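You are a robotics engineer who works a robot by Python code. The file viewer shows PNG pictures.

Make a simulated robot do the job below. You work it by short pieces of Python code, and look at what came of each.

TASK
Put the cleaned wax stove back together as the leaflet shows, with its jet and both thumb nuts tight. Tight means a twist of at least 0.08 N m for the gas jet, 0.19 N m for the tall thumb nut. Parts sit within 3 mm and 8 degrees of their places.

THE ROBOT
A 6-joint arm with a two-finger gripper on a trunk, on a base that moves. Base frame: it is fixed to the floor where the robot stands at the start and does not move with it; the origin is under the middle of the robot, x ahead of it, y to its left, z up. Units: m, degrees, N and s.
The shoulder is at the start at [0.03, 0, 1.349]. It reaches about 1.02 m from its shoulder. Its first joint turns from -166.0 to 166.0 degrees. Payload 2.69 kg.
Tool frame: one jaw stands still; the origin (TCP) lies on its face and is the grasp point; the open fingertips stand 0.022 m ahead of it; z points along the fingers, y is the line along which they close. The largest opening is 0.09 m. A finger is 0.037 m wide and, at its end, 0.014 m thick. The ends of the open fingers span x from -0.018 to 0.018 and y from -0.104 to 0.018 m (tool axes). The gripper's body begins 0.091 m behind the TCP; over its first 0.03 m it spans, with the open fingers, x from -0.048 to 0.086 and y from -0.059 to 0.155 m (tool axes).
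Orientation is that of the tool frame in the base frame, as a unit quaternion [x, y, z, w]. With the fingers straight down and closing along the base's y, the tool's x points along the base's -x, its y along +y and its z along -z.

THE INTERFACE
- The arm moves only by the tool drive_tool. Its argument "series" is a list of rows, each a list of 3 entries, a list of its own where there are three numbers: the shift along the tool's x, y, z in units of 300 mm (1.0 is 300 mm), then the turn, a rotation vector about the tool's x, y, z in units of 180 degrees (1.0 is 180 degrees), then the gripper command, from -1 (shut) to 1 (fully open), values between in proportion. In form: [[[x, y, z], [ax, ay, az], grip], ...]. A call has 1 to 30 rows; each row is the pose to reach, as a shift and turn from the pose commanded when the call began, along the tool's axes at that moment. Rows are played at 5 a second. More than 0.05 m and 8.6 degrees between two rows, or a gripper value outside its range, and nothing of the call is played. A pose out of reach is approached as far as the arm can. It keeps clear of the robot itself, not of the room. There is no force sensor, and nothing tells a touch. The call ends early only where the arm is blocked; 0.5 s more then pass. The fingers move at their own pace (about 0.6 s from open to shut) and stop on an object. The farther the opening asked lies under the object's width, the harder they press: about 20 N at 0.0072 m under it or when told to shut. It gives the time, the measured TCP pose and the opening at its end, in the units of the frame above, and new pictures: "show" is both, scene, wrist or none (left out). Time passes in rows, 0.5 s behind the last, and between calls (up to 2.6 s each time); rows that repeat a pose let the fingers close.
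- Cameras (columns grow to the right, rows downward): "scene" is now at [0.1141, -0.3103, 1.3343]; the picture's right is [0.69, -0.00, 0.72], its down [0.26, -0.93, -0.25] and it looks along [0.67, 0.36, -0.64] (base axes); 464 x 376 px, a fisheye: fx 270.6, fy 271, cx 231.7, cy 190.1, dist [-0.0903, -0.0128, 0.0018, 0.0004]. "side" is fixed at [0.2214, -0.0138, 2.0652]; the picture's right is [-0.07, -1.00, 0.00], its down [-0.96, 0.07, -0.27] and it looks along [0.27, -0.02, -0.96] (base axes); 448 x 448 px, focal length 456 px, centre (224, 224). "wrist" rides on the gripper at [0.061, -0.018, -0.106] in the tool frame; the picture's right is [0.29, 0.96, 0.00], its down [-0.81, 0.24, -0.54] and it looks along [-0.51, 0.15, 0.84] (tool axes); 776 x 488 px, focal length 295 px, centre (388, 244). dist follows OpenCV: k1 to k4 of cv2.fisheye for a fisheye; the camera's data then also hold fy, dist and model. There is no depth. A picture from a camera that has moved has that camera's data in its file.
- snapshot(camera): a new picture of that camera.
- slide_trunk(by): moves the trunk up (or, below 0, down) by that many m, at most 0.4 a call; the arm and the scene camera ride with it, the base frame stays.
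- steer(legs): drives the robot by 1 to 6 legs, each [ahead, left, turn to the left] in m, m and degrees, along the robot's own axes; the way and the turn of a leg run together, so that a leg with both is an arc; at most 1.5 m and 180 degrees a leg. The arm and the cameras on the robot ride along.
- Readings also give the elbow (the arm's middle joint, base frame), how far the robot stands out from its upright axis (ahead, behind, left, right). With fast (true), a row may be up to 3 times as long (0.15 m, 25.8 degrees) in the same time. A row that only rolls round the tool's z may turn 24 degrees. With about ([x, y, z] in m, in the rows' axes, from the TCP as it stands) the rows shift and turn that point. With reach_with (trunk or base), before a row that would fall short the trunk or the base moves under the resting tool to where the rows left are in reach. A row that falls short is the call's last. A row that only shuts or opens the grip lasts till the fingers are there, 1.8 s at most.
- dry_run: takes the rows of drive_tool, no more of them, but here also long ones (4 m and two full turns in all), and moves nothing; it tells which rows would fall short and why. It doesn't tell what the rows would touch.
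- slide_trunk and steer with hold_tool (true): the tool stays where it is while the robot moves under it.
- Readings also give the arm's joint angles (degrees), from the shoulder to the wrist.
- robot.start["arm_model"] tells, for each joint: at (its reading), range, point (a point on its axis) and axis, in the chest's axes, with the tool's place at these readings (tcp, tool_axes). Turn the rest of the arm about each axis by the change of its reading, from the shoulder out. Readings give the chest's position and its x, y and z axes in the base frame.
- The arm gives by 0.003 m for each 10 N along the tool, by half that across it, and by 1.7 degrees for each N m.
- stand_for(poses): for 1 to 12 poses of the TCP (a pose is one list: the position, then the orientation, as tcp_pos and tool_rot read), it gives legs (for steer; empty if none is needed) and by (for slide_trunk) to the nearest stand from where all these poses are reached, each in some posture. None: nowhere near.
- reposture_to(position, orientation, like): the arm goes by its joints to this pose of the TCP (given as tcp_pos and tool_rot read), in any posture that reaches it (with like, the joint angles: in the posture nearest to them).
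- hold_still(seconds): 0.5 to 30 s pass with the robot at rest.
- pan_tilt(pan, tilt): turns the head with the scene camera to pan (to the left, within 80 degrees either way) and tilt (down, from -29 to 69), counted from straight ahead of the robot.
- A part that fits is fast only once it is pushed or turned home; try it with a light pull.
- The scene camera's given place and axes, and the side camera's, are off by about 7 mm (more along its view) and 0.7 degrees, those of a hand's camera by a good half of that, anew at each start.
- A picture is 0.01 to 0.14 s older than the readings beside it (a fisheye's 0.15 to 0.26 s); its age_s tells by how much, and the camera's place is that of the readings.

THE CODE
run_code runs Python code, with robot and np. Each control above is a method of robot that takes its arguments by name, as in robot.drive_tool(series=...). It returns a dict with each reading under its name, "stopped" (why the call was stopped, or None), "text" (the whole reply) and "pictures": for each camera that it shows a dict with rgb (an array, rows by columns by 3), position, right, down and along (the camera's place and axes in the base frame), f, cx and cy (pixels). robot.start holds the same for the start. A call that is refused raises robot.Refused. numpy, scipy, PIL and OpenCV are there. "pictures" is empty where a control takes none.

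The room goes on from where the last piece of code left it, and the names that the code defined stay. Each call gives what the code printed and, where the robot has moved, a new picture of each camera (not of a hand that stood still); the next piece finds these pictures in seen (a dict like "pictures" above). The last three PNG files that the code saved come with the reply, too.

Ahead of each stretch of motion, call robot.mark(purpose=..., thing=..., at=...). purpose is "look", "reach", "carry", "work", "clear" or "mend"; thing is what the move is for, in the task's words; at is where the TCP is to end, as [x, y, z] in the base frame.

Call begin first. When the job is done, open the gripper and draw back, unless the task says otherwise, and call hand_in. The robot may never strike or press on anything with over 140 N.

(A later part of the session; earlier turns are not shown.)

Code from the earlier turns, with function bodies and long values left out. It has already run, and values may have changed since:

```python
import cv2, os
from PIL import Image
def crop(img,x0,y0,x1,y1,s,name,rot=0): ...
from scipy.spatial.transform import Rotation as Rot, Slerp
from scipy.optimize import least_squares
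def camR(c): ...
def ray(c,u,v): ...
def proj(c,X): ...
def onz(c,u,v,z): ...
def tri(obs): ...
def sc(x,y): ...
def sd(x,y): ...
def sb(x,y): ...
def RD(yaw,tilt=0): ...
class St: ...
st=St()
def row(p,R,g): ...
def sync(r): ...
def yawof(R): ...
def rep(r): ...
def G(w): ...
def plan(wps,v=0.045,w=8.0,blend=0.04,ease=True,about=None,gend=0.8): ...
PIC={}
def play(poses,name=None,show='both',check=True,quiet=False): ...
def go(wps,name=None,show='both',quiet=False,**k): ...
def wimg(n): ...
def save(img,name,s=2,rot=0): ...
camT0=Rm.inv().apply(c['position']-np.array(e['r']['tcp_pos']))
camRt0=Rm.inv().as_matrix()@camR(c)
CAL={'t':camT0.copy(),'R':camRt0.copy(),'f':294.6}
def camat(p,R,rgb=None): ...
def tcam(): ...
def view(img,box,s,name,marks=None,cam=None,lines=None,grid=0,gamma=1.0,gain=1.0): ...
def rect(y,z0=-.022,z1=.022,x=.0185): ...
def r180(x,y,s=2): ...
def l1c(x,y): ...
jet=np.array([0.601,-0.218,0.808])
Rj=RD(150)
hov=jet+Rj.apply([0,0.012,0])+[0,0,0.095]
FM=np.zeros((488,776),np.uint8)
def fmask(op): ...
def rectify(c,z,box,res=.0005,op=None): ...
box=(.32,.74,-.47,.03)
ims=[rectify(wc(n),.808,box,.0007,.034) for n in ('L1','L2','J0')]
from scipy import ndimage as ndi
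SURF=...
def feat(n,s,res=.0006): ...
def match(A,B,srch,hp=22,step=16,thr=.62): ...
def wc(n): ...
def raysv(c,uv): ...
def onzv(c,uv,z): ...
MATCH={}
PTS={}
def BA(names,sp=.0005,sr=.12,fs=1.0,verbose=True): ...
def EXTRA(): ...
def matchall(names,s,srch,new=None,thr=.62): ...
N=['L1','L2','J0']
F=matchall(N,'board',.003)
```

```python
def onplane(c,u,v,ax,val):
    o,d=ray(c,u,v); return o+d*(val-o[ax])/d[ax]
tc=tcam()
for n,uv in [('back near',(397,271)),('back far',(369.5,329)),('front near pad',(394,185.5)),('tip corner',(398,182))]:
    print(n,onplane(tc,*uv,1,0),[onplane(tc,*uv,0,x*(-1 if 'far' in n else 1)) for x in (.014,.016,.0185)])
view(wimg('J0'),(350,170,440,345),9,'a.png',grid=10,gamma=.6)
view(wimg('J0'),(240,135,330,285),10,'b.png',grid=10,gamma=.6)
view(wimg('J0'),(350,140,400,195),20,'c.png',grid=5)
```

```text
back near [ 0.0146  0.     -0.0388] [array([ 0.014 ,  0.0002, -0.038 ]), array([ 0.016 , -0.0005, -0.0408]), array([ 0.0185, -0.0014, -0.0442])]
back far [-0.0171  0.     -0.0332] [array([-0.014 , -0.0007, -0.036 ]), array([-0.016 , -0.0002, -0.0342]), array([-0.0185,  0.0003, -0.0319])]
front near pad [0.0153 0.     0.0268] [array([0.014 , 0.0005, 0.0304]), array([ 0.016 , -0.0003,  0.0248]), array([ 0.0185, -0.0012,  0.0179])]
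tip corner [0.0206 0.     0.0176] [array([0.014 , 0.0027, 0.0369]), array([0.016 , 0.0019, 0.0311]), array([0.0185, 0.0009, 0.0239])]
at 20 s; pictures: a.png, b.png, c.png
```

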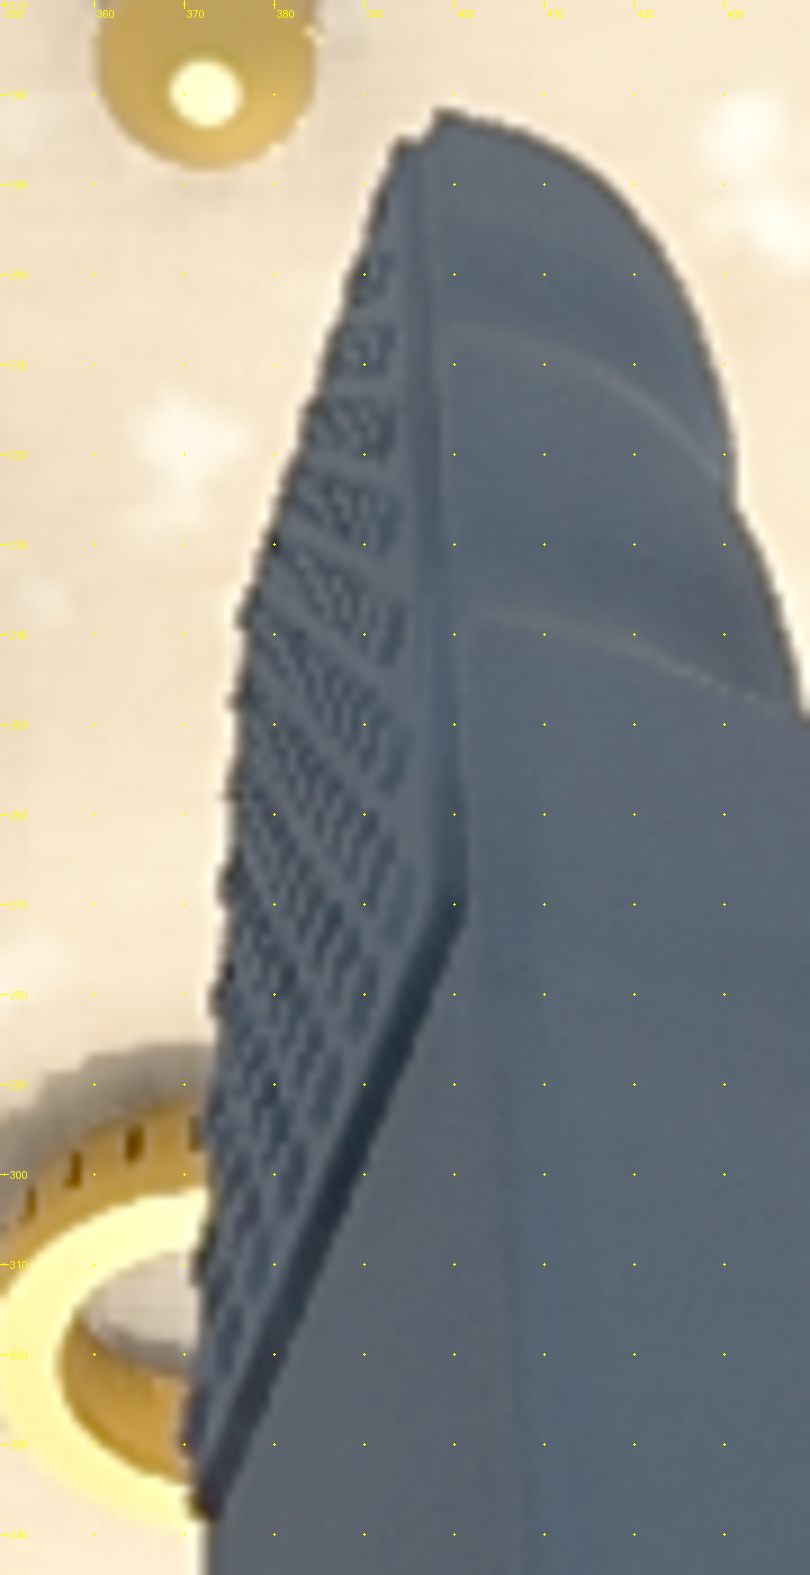

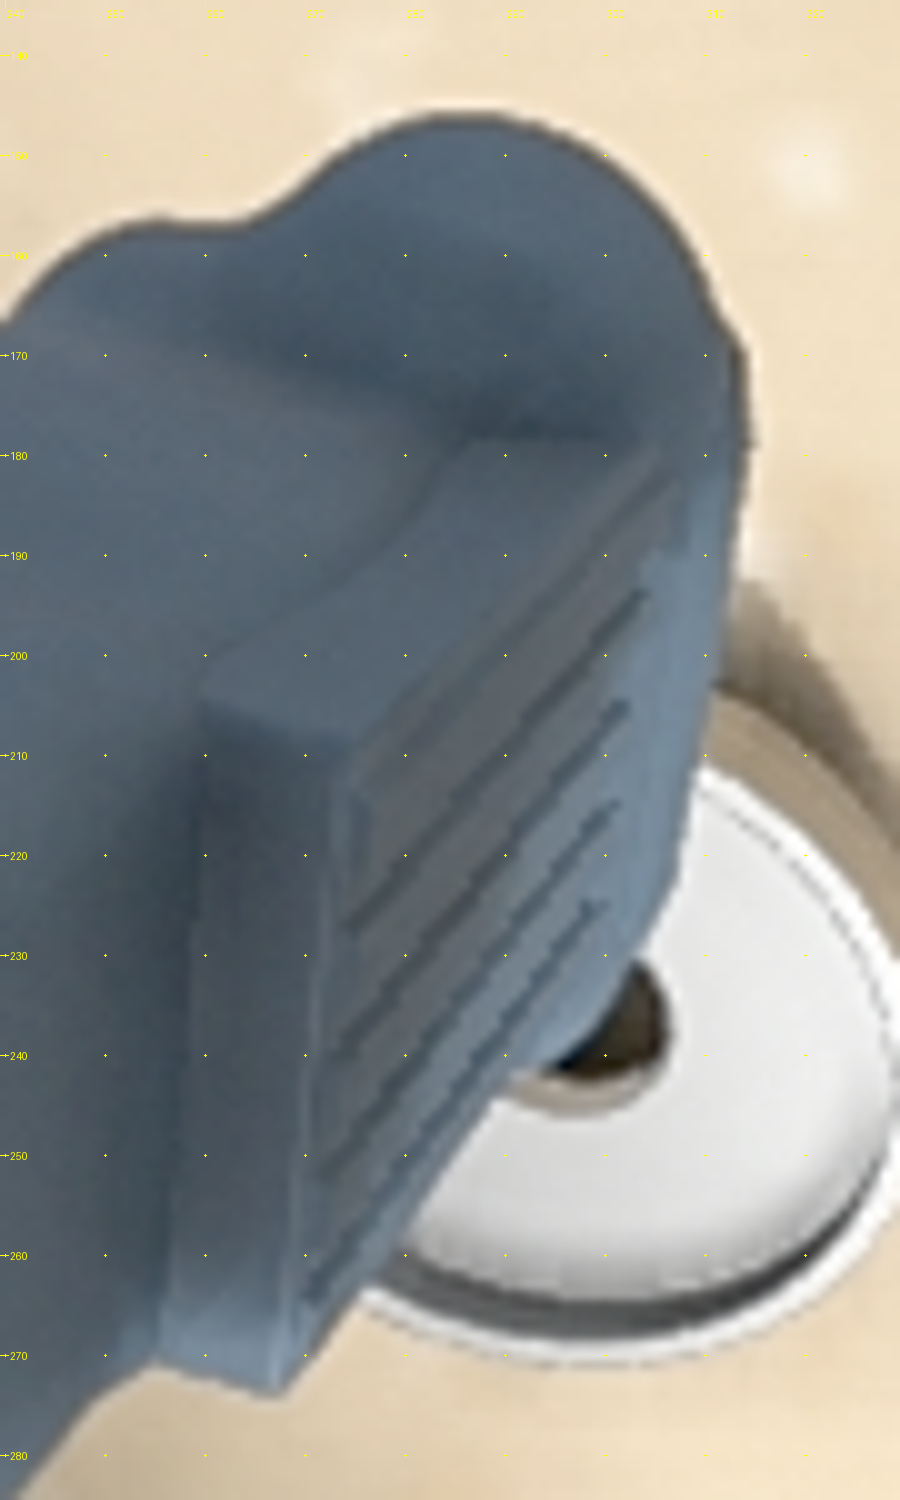

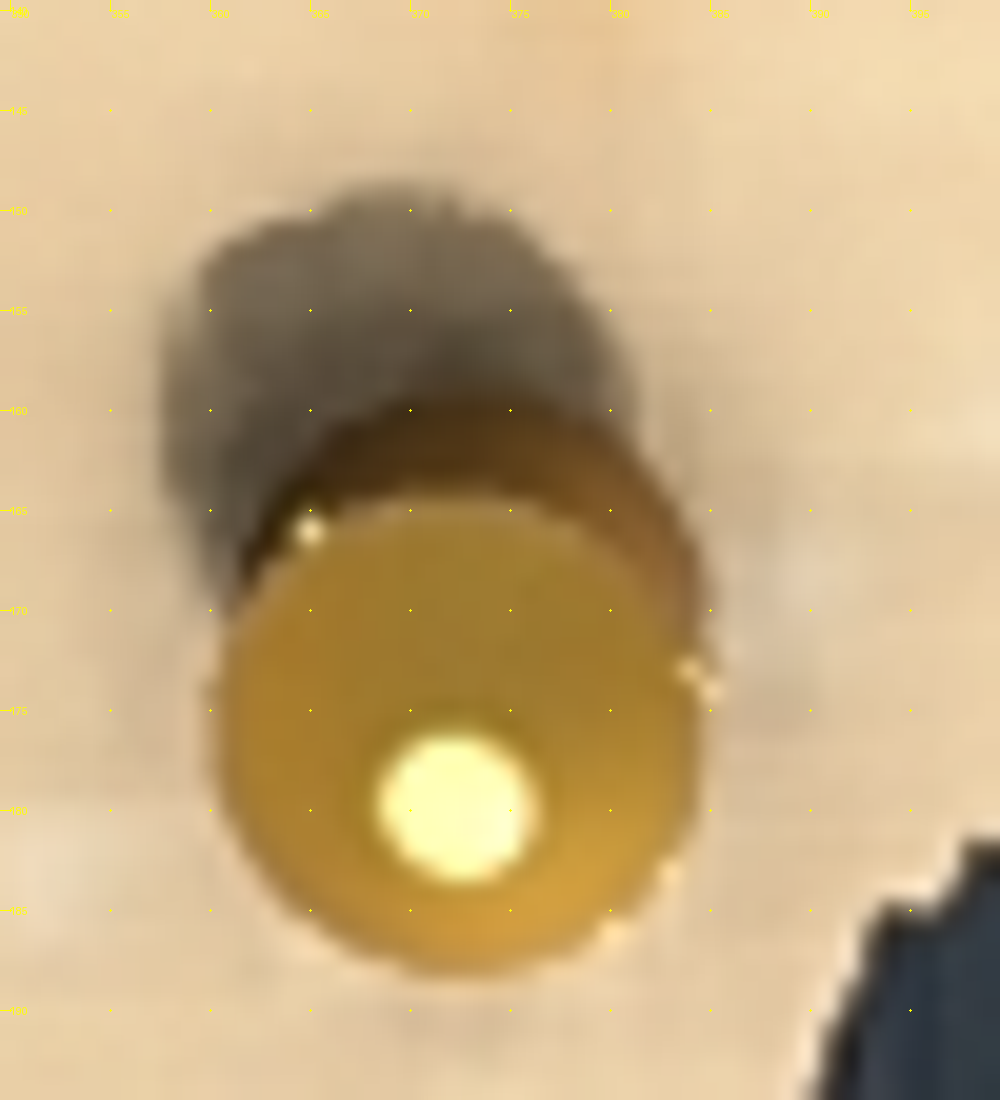

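```python
def sympair(a,b):
    f=lambda x:np.r_[proj(tc,[x[0],x[1],x[2]])[0]-a,proj(tc,[-x[0],x[1],x[2]])[0]-b]
    o=least_squares(f,[.015,0,0]); return np.round(o.x*1e3,1),np.round(o.fun,1)
print('fixed front',sympair((393.7,185.5),(376.3,238)))
print('fixed back',sympair((397.3,270),(369.8,329)),sympair((401,270),(372.5,338)))
print('mov34 back',sympair((274.5,209),(267.5,274)),'ridge',sympair((276.5,214),(271,271)))
print('mov34 front ridge',sympair((308.5,180.5),(299.5,232)))
print('mov34 tip',sympair((314,170),(307,223)))
print('mov90 back',sympair((143,187),(154,260)),'ridge',sympair((148,191),(157,256)))
print('mov90 front',sympair((148,148),(157,213)),'tip',sympair((153,141),(160.5,203)))
def circ(c,r,z=None,n=48):
    a=np.linspace(0,2*np.pi,n); return np.c_[c[0]+r*np.cos(a),c[1]+r*np.sin(a),np.full(n,c[2] if z is None else z)]
X,e=tri([(wc('J0'),372.4,179.9),(wc('L2'),13.6,56.3)]); print('jet top',X,e)
X2,e=tri([(wc('J0'),372.5,176.3),(wc('L2'),20.2,55)]); print('jet shoulder',X2,e)
zb=SURF['board']['z']
L=[circ(X,.0025),circ(X,.008,X2[2]),circ(X,.008,zb)]
a=view(wimg('J0'),(350,145,400,195),14,None,cam=wc('J0'),lines=L); b=view(wimg('L2'),(0,30,50,80),14,None,cam=wc('L2'),lines=L)
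def hcat(ims,name):
    H=max(i.height for i in ims); o=Image.new('RGB',(sum(i.width for i in ims),H)); x=0
    for i in ims: o.paste(i,(x,0)); x+=i.width
    o.save(name)
hcat([a,b],'a.png')
```

```text
fixed front (array([15.2, -0.1, 26.9]), array([-0., -0.,  0.,  0.]))
fixed back (array([ 13.5,   0. , -36.6]), array([-1.6, -0.7,  1.9,  0.8])) (array([ 15.1,   1. , -38.6]), array([-0.3, -0.1,  0.3,  0.1]))
mov34 back (array([ 13.7, -40.4, -20.6]), array([ 0.,  0., -0., -0.])) ridge (array([ 12.1, -39.5, -20.5]), array([ 0.5,  0.1, -0.5, -0.1]))
mov34 front ridge (array([ 12.8, -36.7,  10.8]), array([-0.2, -0. ,  0.2,  0. ]))
mov34 tip (array([ 13.8, -36.3,  21.6]), array([ 1.1,  0.2, -1.2, -0.2]))
mov90 back (array([ 13.3, -75.3, -26.6]), array([ 0.2, -0. , -0.2,  0. ])) ridge (array([ 12. , -74.7, -25.9]), array([ 0., -0., -0.,  0.]))
mov90 front (array([ 13.3, -90.6,  -0.6]), array([ 0.4, -0. , -0.4,  0.1])) tip (array([ 13.1, -93.6,   6.7]), array([ 0.1, -0. , -0.1,  0. ]))
jet top [ 0.5953 -0.2194  0.8232] [0.0001, 0.0001]
jet shoulder [ 0.5954 -0.2194  0.8173] [0.0002, 0.0002]
at 20 s; pictures: a.png
```

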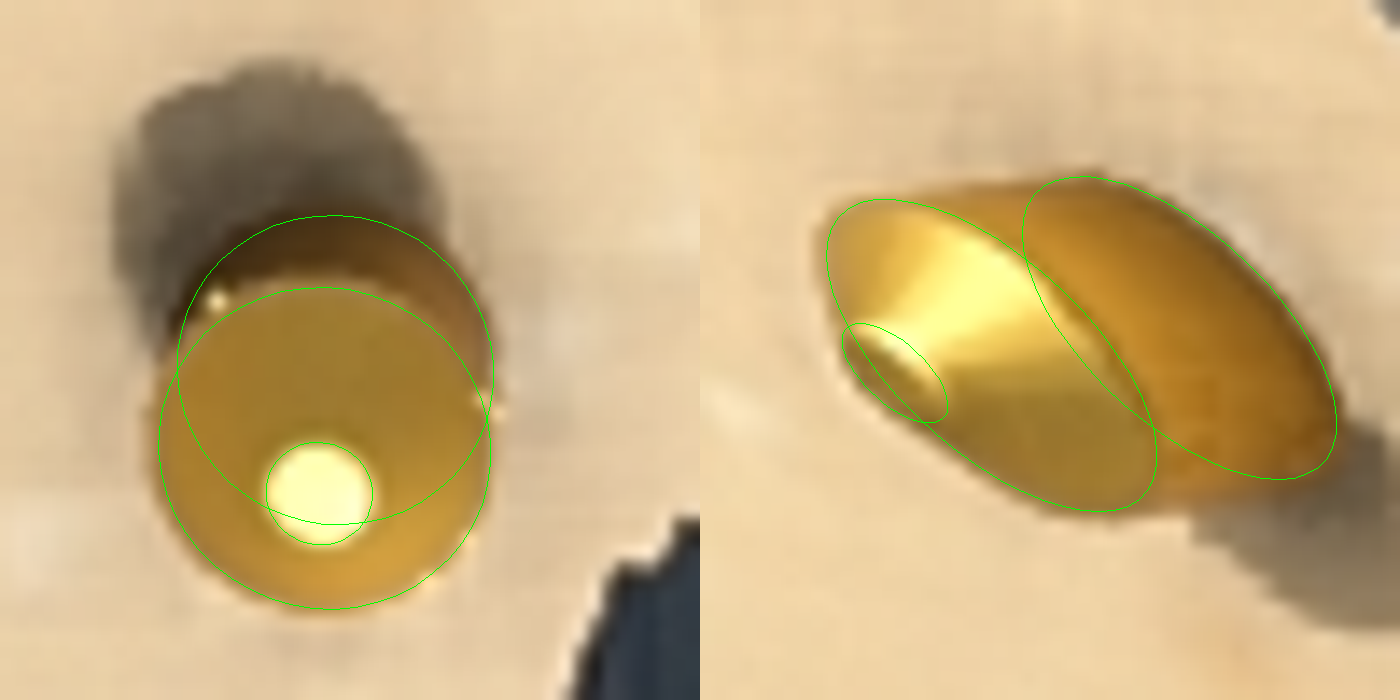

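```python
def ridges(pts):
    def f(x): return np.concatenate([proj(tc,[x[0]*(2-i)+x[0]*.33,x[1],x[2]])[0]-p for i,p in enumerate(pts)])
    o=least_squares(f,[.005,-.03,0]); return np.round(o.x*1e3,1),np.round(abs(o.fun).max(),1)
print('ridge front',ridges([(307,182),(304.3,193.5),(302.3,205),(301,215),(299,225)]))
print('ridge back',ridges([(275.5,213),(274,227.5),(273,241),(271,253),(270,264)]))
for x in (.006,.008,.010,.012): 
    a=onplane(tc,286,173,0,x); b=onplane(tc,106,148,0,x)
    print(x,a*1e3,27/294.6*np.linalg.norm(a-CAL['t'])*1e3*.85,b*1e3)
view(wimg('L1'),(245,138,325,282),10,'a.png',grid=10,gamma=.9,gain=1.6)
view(wimg('L2'),(245,138,325,282),10,'b.png',grid=10,gamma=.9,gain=2.2)
view(wimg('J0'),(200,0,420,140),7,'c.png',grid=10,gamma=1.5)
```

```text
ridge front (array([  5.3, -37.2,   9.9]), np.float64(0.7))
ridge back (array([  5.3, -39.8, -20.9]), np.float64(0.6))
0.006 [  6.     -50.0831  28.082 ] 11.657545665365014 [   6.     -109.6239    5.0712]
0.008 [  8.     -48.9404  23.3869] 11.25014377990436 [   8.     -106.4004    1.1803]
0.01 [ 10.     -47.7977  18.6919] 10.842741894443709 [  10.     -103.1769   -2.7106]
0.012 [ 12.     -46.6551  13.9968] 10.435340008983054 [ 12.     -99.9535  -6.6015]
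at 20 s; pictures: a.png, b.png, c.png
```

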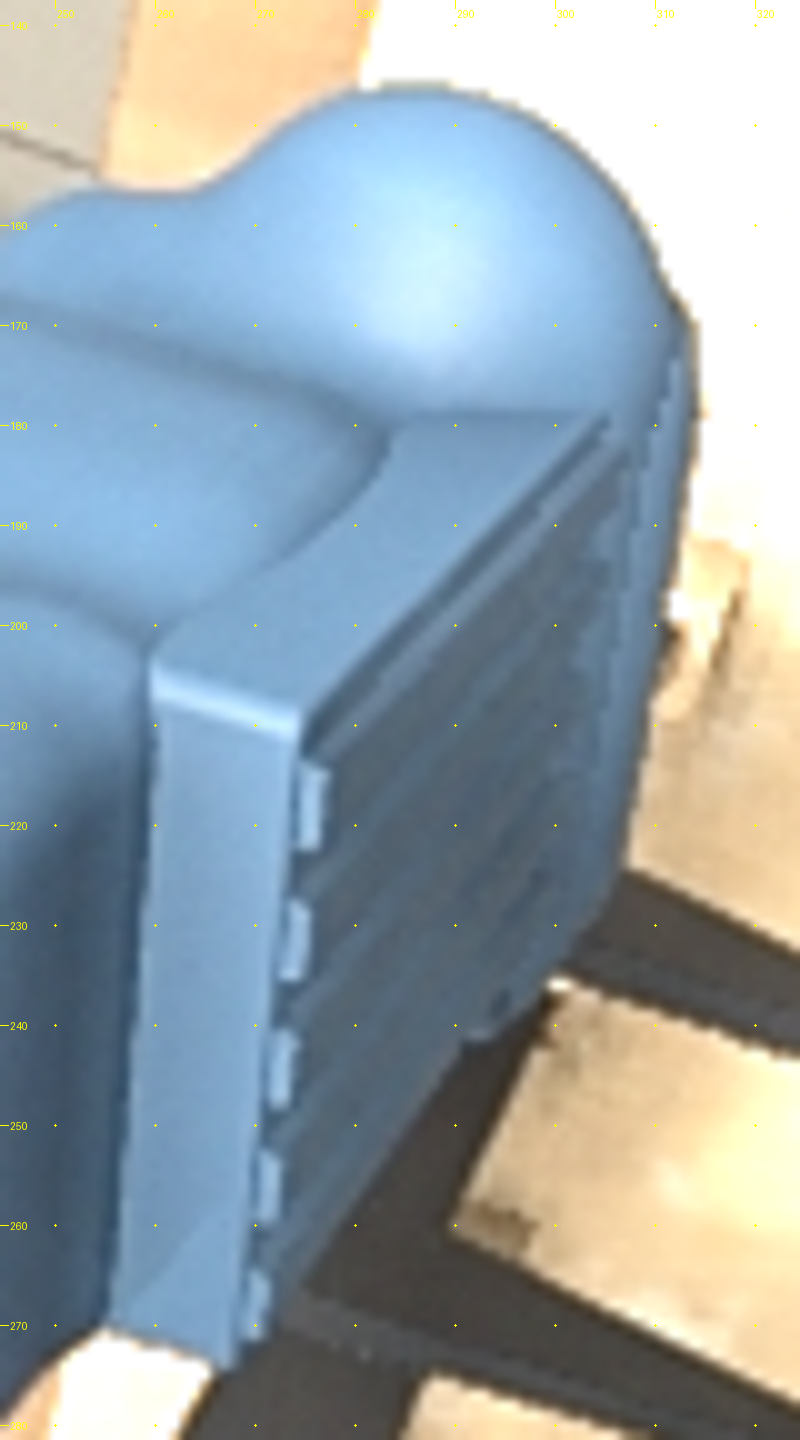

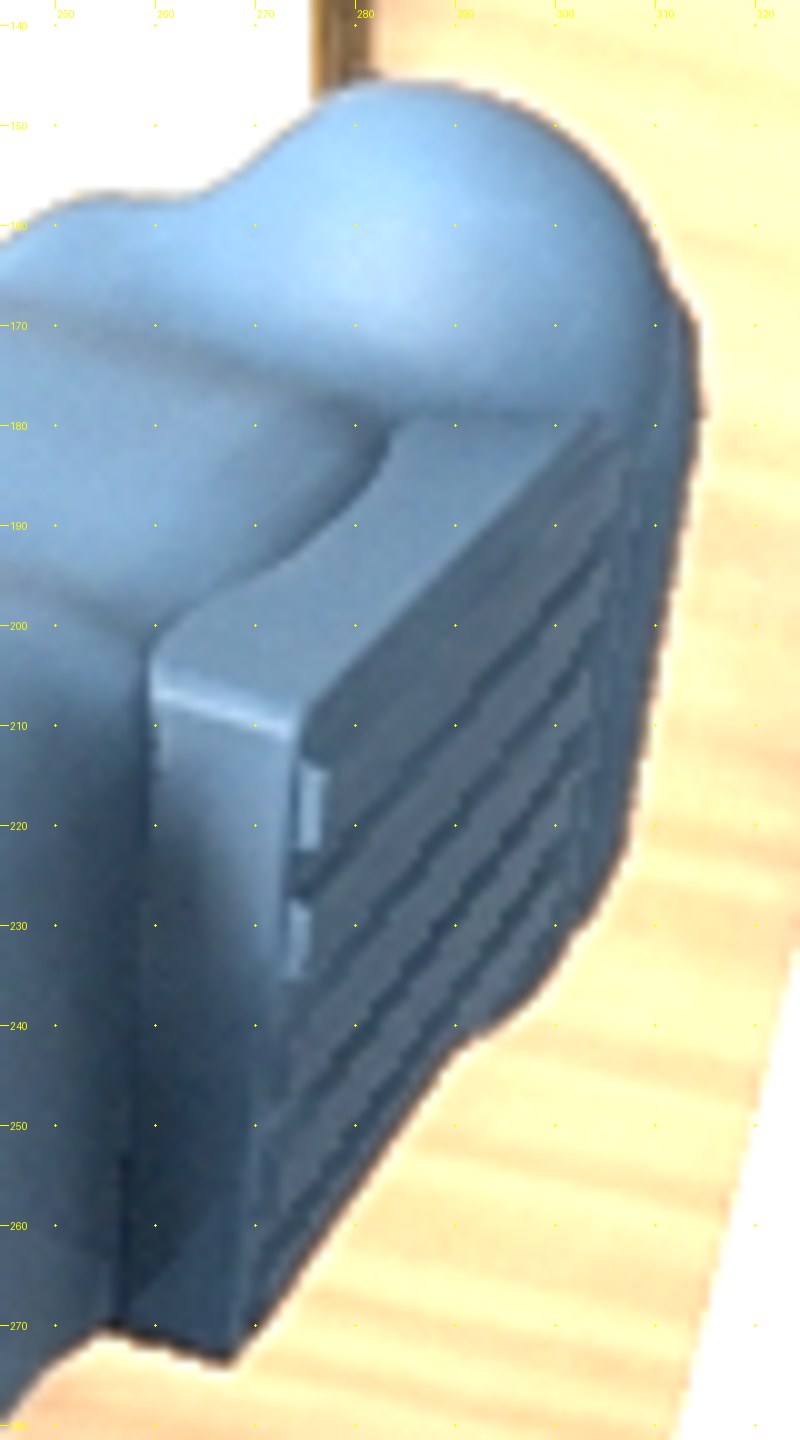

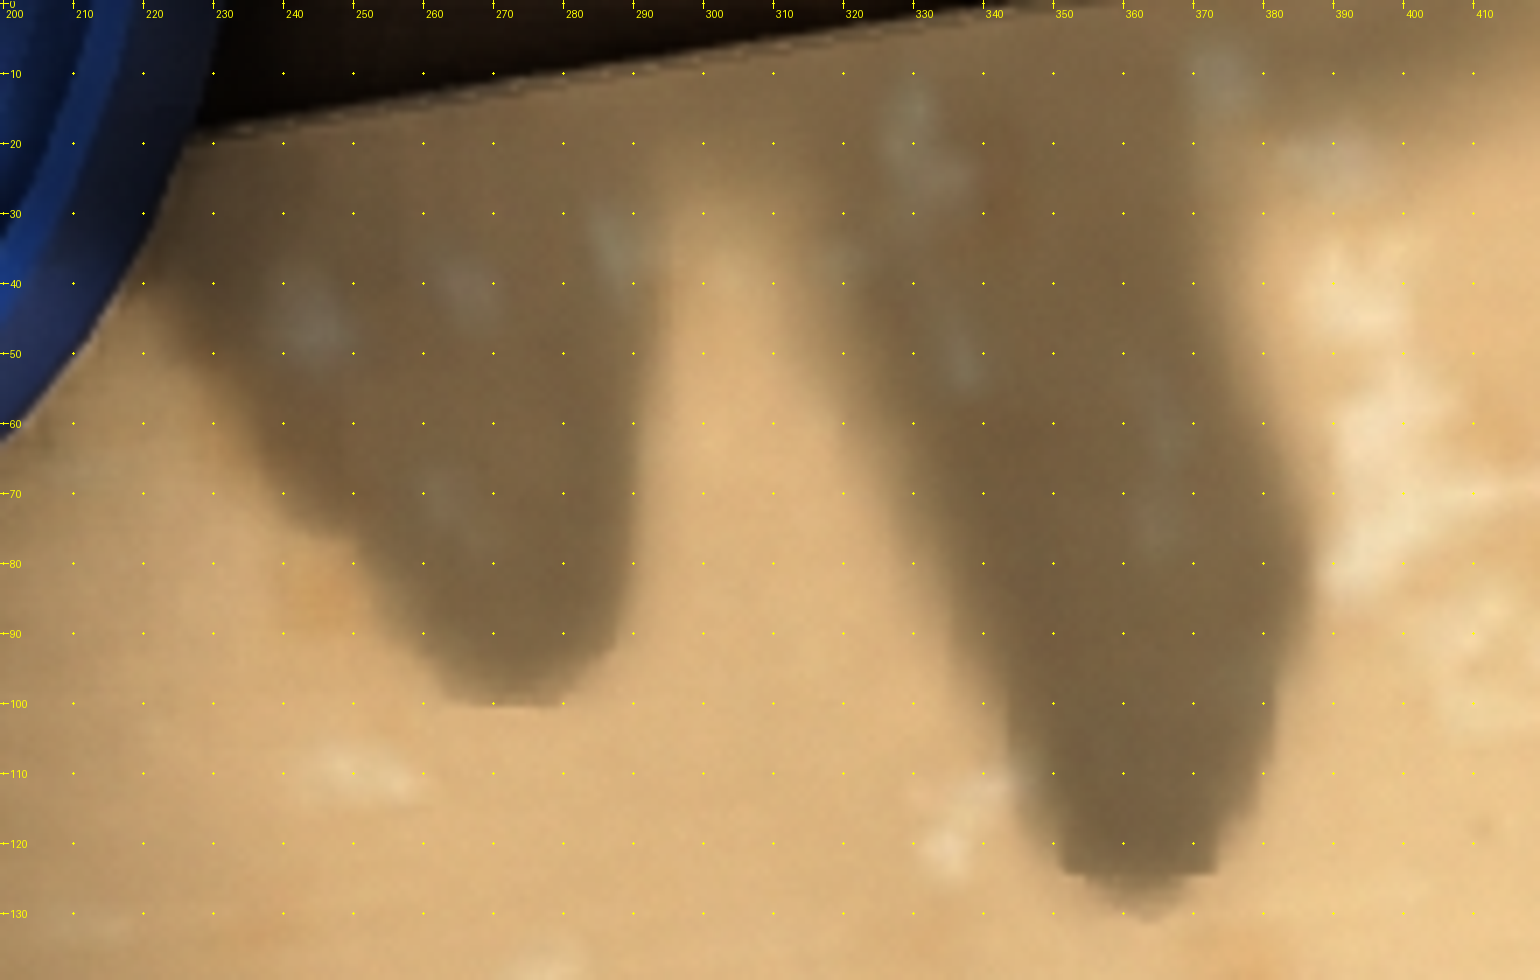

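```python
TZ=[-0.1113]
def EXTRA(): return [np.array([(CAL['t'][2]-TZ[0])/.0003])]
BA(N,fs=.7)
tc=tcam(); zb=SURF['board']['z']
jet,e=tri([(wc('J0'),372.4,179.9),(wc('L2'),13.6,56.3)]); print(jet,zb)
pj=np.array([jet[0],jet[1],zb+.022])+Rj.apply([0,.0083+.0015,0])
robot.mark(purpose='reach',thing='gas jet',at=list(map(float,pj)))
r=go([(pj+[0,0,.03],Rj,G(.027),.03),(pj,Rj,G(.027),.012)],'J1',blend=.01)
N.append('J1'); F=matchall(N,'board',.004,new=['J1']); BA(N,fs=.7)
view(wimg('J1'),(250,100,470,300),6,'a.png',grid=10,gamma=.8,cam=wc('J1'),lines=[circ(jet,.0025),circ(jet,.0083,zb),circ(jet,.0083,zb+.012)])
```

```text
t [ 0.063  -0.0175 -0.1113] dt mm [ 3.5528  1.7221 -5.1802] +- [0.5067 0.4688 0.2994] dR [ 0.2211  0.2946 -0.0839] {'board': np.float64(0.8107), 'deck': np.float64(0.843)}
L1 [-0.02 -0.04 -0.3 ] [ 0.06  0.07 -0.07]
L2 [0.01 0.05 0.03] [-0.04 -0.04  0.11]
J0 [ 0.01 -0.01  0.27] [ 0.05 -0.02 -0.04]
[ 0.5952 -0.2193  0.8283] 0.8107344130198294
t 21.7 tcp [ 0.59   -0.2277  0.8344] yaw 149.7 err mm [-0.3  0.   1.7] rot err [ 0.17  0.19 -0.27] open 0.0263 J [9.3, 57.8, 0.0, 96.1, 0.4, 26.1, -159.2] chestz 1.2108 stop None
t [ 0.0629 -0.0174 -0.1113] dt mm [ 3.3911  1.8185 -5.1804] +- [0.4026 0.3837 0.2994] dR [ 0.2323  0.2627 -0.0476] {'board': np.float64(0.8105), 'deck': np.float64(0.843)}
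L1 [-0.04 -0.13 -0.34] [ 0.07  0.11 -0.06]
L2 [ 0.05  0.14 -0.16] [-0.03 -0.05  0.14]
J0 [ 0.65 -0.19  0.11] [ 0.03 -0.04 -0.03]
J1 [-0.66  0.18  0.38] [ 0.07  0.05 -0.05]
at 22 s; pictures: scene, wrist, side, a.png
```

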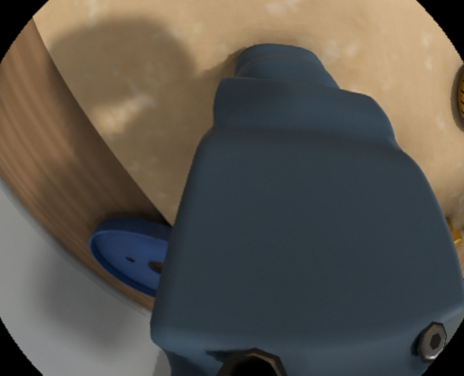

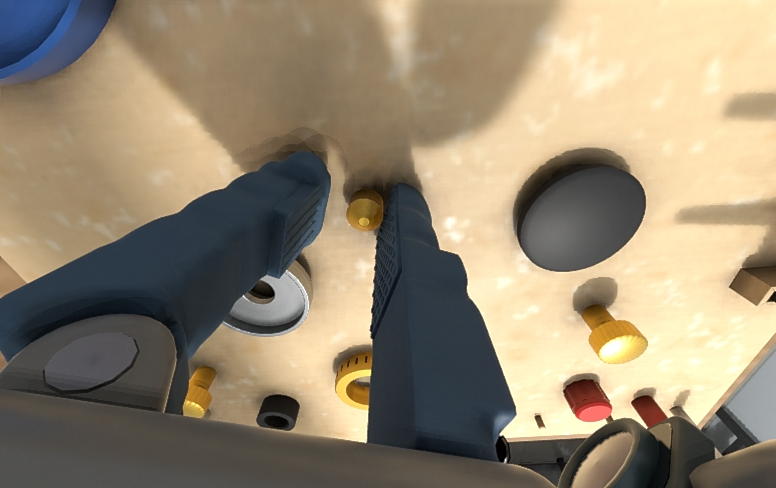

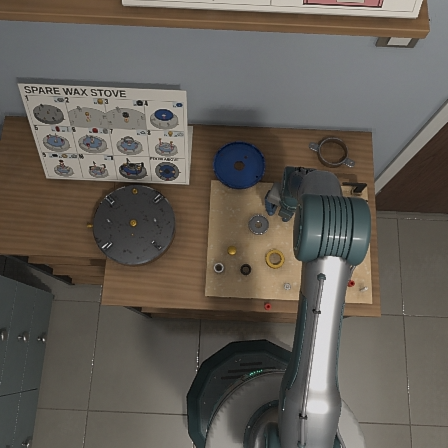

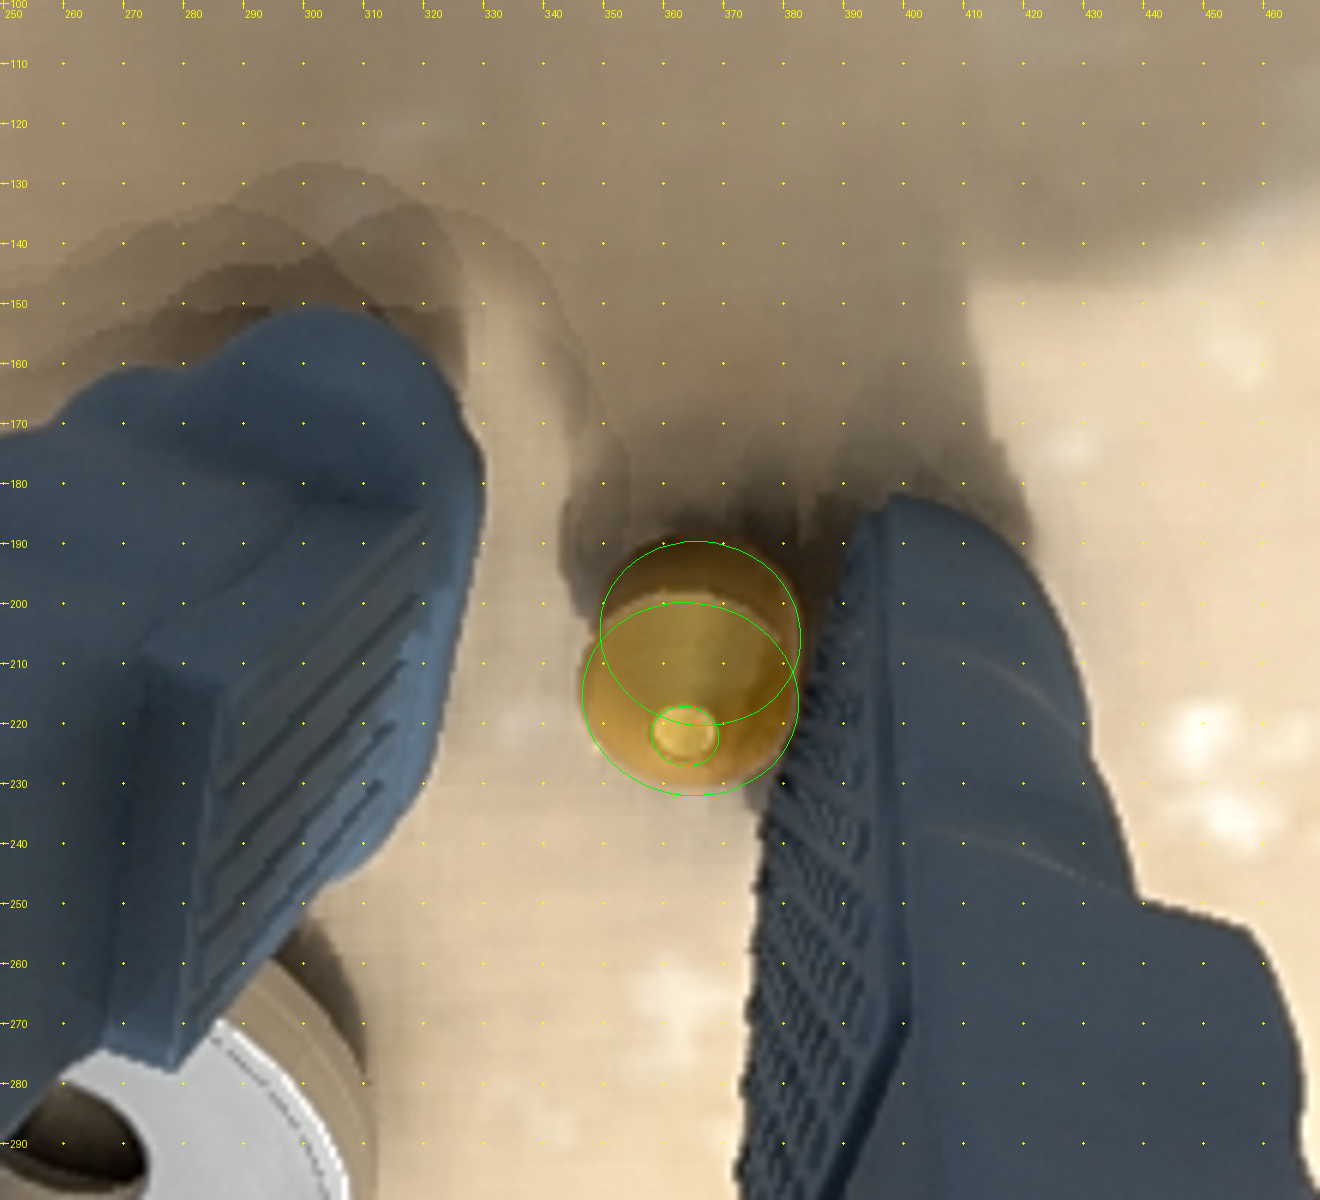

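```python
def snap(name):
    r=robot.snapshot(camera='wrist'); 
    rr=dict(st.r); rr['pictures']=dict(r['pictures']); 
    for k in ('opening','tcp_pos','tool_rot','t'):
        if k in r: rr[k]=r[k]
    PIC[name]={'p':st.p.copy(),'R':st.R,'g':st.g,'r':rr}; return r
r=snap('J1b'); print(r['text'])
N.append('J1b'); F=matchall(N,'board',.004,new=['J1b']); BA(N,fs=.7)
jet,e=tri([(wc('J0'),372.4,179.9),(wc('L2'),13.6,56.3),(wc('J1'),363.4,221.5)]); print(jet,e)
def tp(n):
    e=PIC[n]; d=e.get('d',np.zeros(6)); return e['p']+d[:3],Rot.from_rotvec(d[3:])*e['R']
def intool(n,X): p,R=tp(n); return R.inv().apply(np.array(X)-p)
print(intool('J1b',jet)*1e3,intool('J1b',[jet[0],jet[1],SURF['board']['z']])*1e3)
```

```text
taken
t [ 0.0629 -0.0174 -0.1113] dt mm [ 3.3687  1.8733 -5.1801] +- [0.3594 0.3506 0.2994] dR [ 0.2401  0.2425 -0.0254] {'board': np.float64(0.8104), 'deck': np.float64(0.843)}
L1 [-0.05 -0.19 -0.36] [ 0.08  0.15 -0.05]
L2 [ 0.07  0.19 -0.27] [-0.03 -0.05  0.16]
J0 [ 0.87 -0.25  0.04] [ 0.01 -0.05 -0.03]
J1 [-0.45  0.13  0.29] [ 0.05  0.04 -0.04]
J1b [-0.44  0.12  0.3 ] [ 0.06  0.04 -0.04]
[ 0.5957 -0.2193  0.828 ] [0.0001, 0.0001, 0.0001]
[  0.8864 -10.1325   5.0252] [  0.9056 -10.1233  22.6583]
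at 22 s; pictures: none, as the robot has not moved
```

```python
p1=st.p+Rj.apply([0,-.0013,0])
r=play([(p1,Rj,G(.018)),(p1,Rj,G(.010)),(p1,Rj,-1),(p1,Rj,-1)],'J2')
N.remove('J1b'); N.append('J2'); F=matchall(N,'board',.004,new=['J2']); BA(N,fs=.7,sp=.0008)
print(intool('J2',jet)*1e3)
view(wimg('J2'),(280,130,440,300),8,'a.png',grid=10,gamma=.8,cam=wc('J2'),lines=[circ(jet,.0025),circ(jet,.0083,zb),circ(jet,.0083,zb+.012)])
```

```text
t 22.7 tcp [ 0.5912 -0.2279  0.8351] yaw 149.6 err mm [ 0.3 -1.3  2.4] rot err [ 0.16 -0.28 -0.38] open 0.0138 J [9.1, 57.6, 0.0, 96.3, 0.2, 25.6, -158.9] chestz 1.2108 stop None
t [ 0.0628 -0.0174 -0.1113] dt mm [ 3.3023  1.906  -5.1809] +- [0.5088 0.5066 0.2994] dR [ 0.2661  0.3407 -0.0345] {'board': np.float64(0.8099), 'deck': np.float64(0.843)}
L1 [-0.11 -0.35 -0.56] [ 0.11  0.06 -0.04]
L2 [ 0.14  0.36 -0.52] [-0.04 -0.1   0.16]
J0 [ 0.68 -0.24 -0.21] [ 0.04  0.05 -0.02]
J1 [-0.65  0.15 -0.01] [ 0.08  0.14 -0.04]
J2 [-0.06  0.08  1.3 ] [-0.04 -0.3  -0.07]
[ 0.5073 -8.6691  6.0359]
at 23 s; pictures: scene, wrist, side, a.png
```

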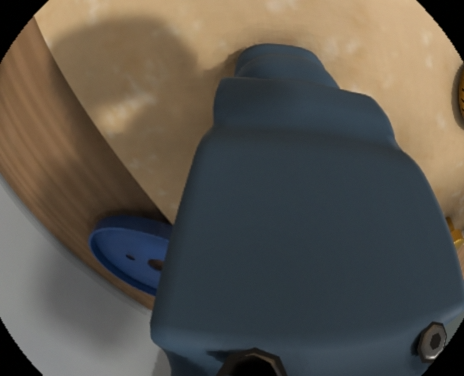

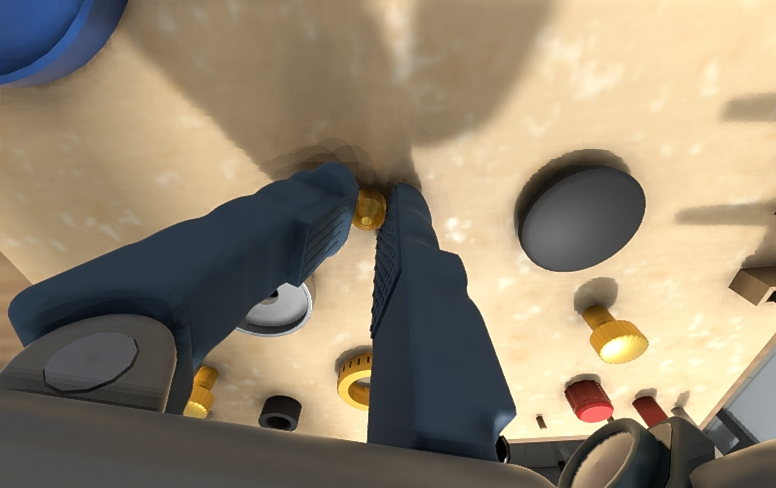

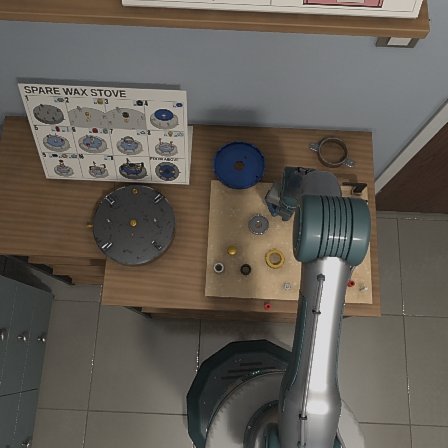

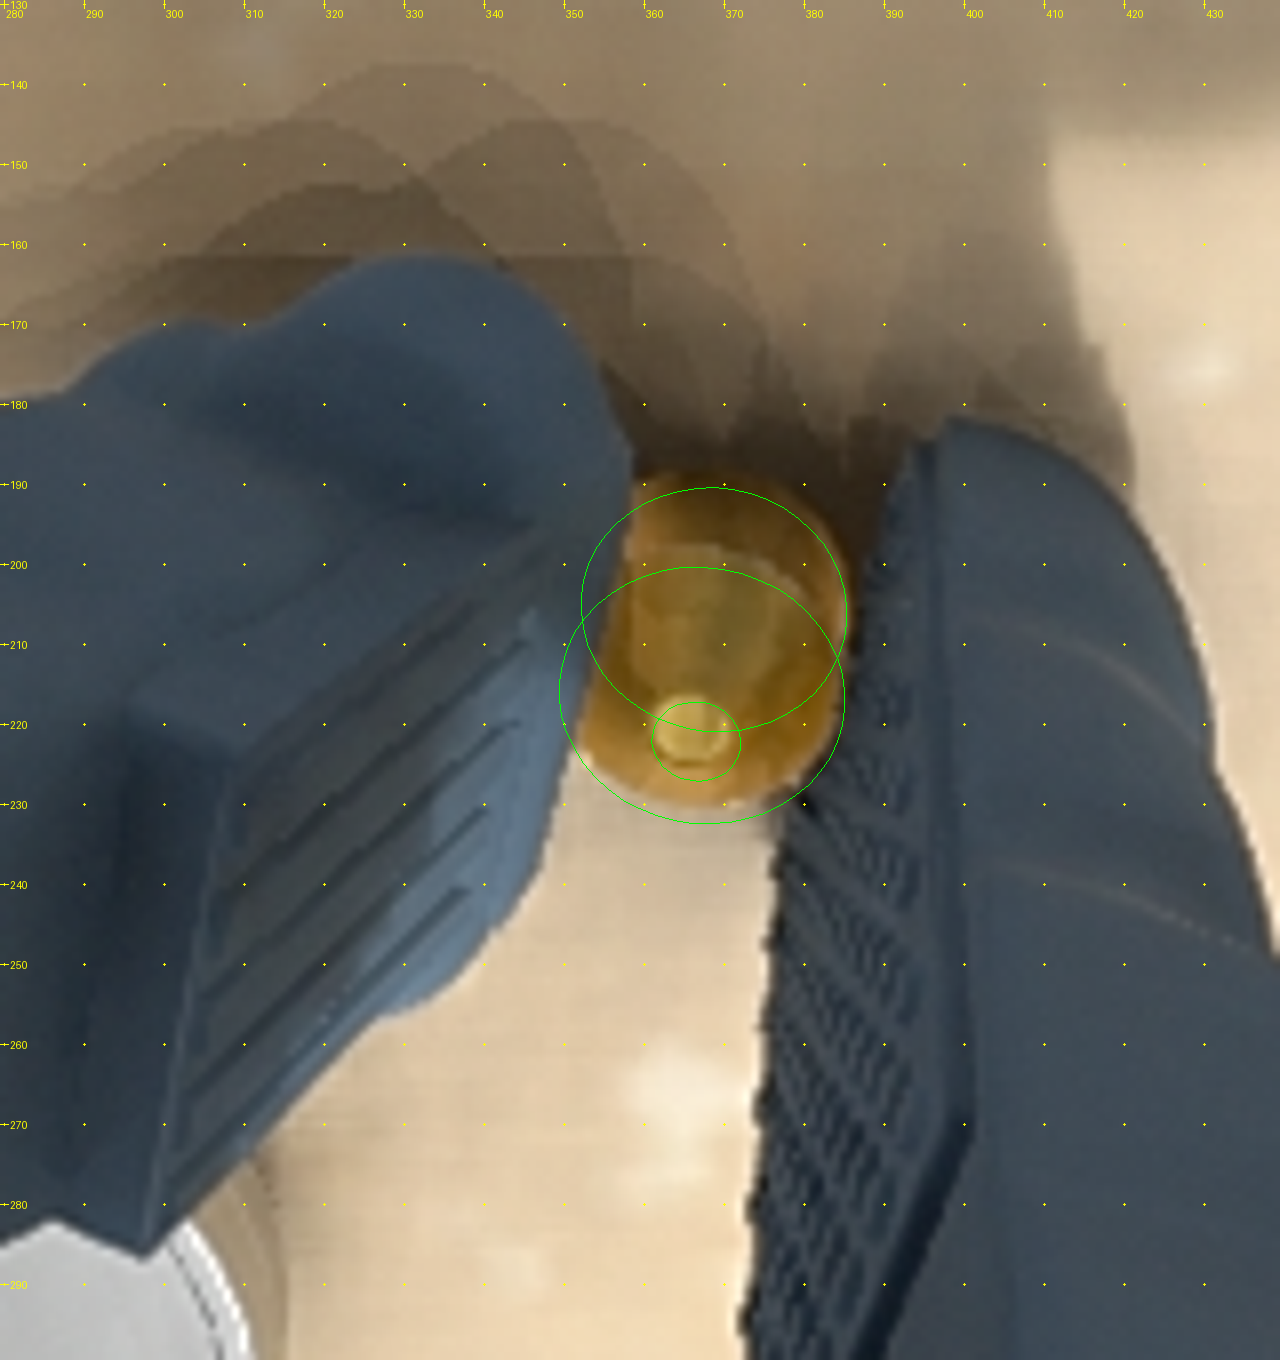

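```python
robot.mark(purpose='carry',thing='gas jet',at=[0.585,0.205,0.89])
r=go([(st.p+[0,0,.012],None,None)],'J3',v=.003,ease=False)
view(wimg('J3'),(280,130,440,300),8,'a.png',grid=10,gamma=.8)
```

```text
t 24.2 tcp [ 0.5908 -0.2269  0.8458] yaw 149.6 err mm [-0.1 -0.3  1.1] rot err [ 0.05 -0.25 -0.38] open 0.0 J [9.1, 56.3, 0.0, 96.9, 0.0, 26.3, -158.7] chestz 1.2108 stop None
at 24 s; pictures: scene, wrist, side, a.png
```

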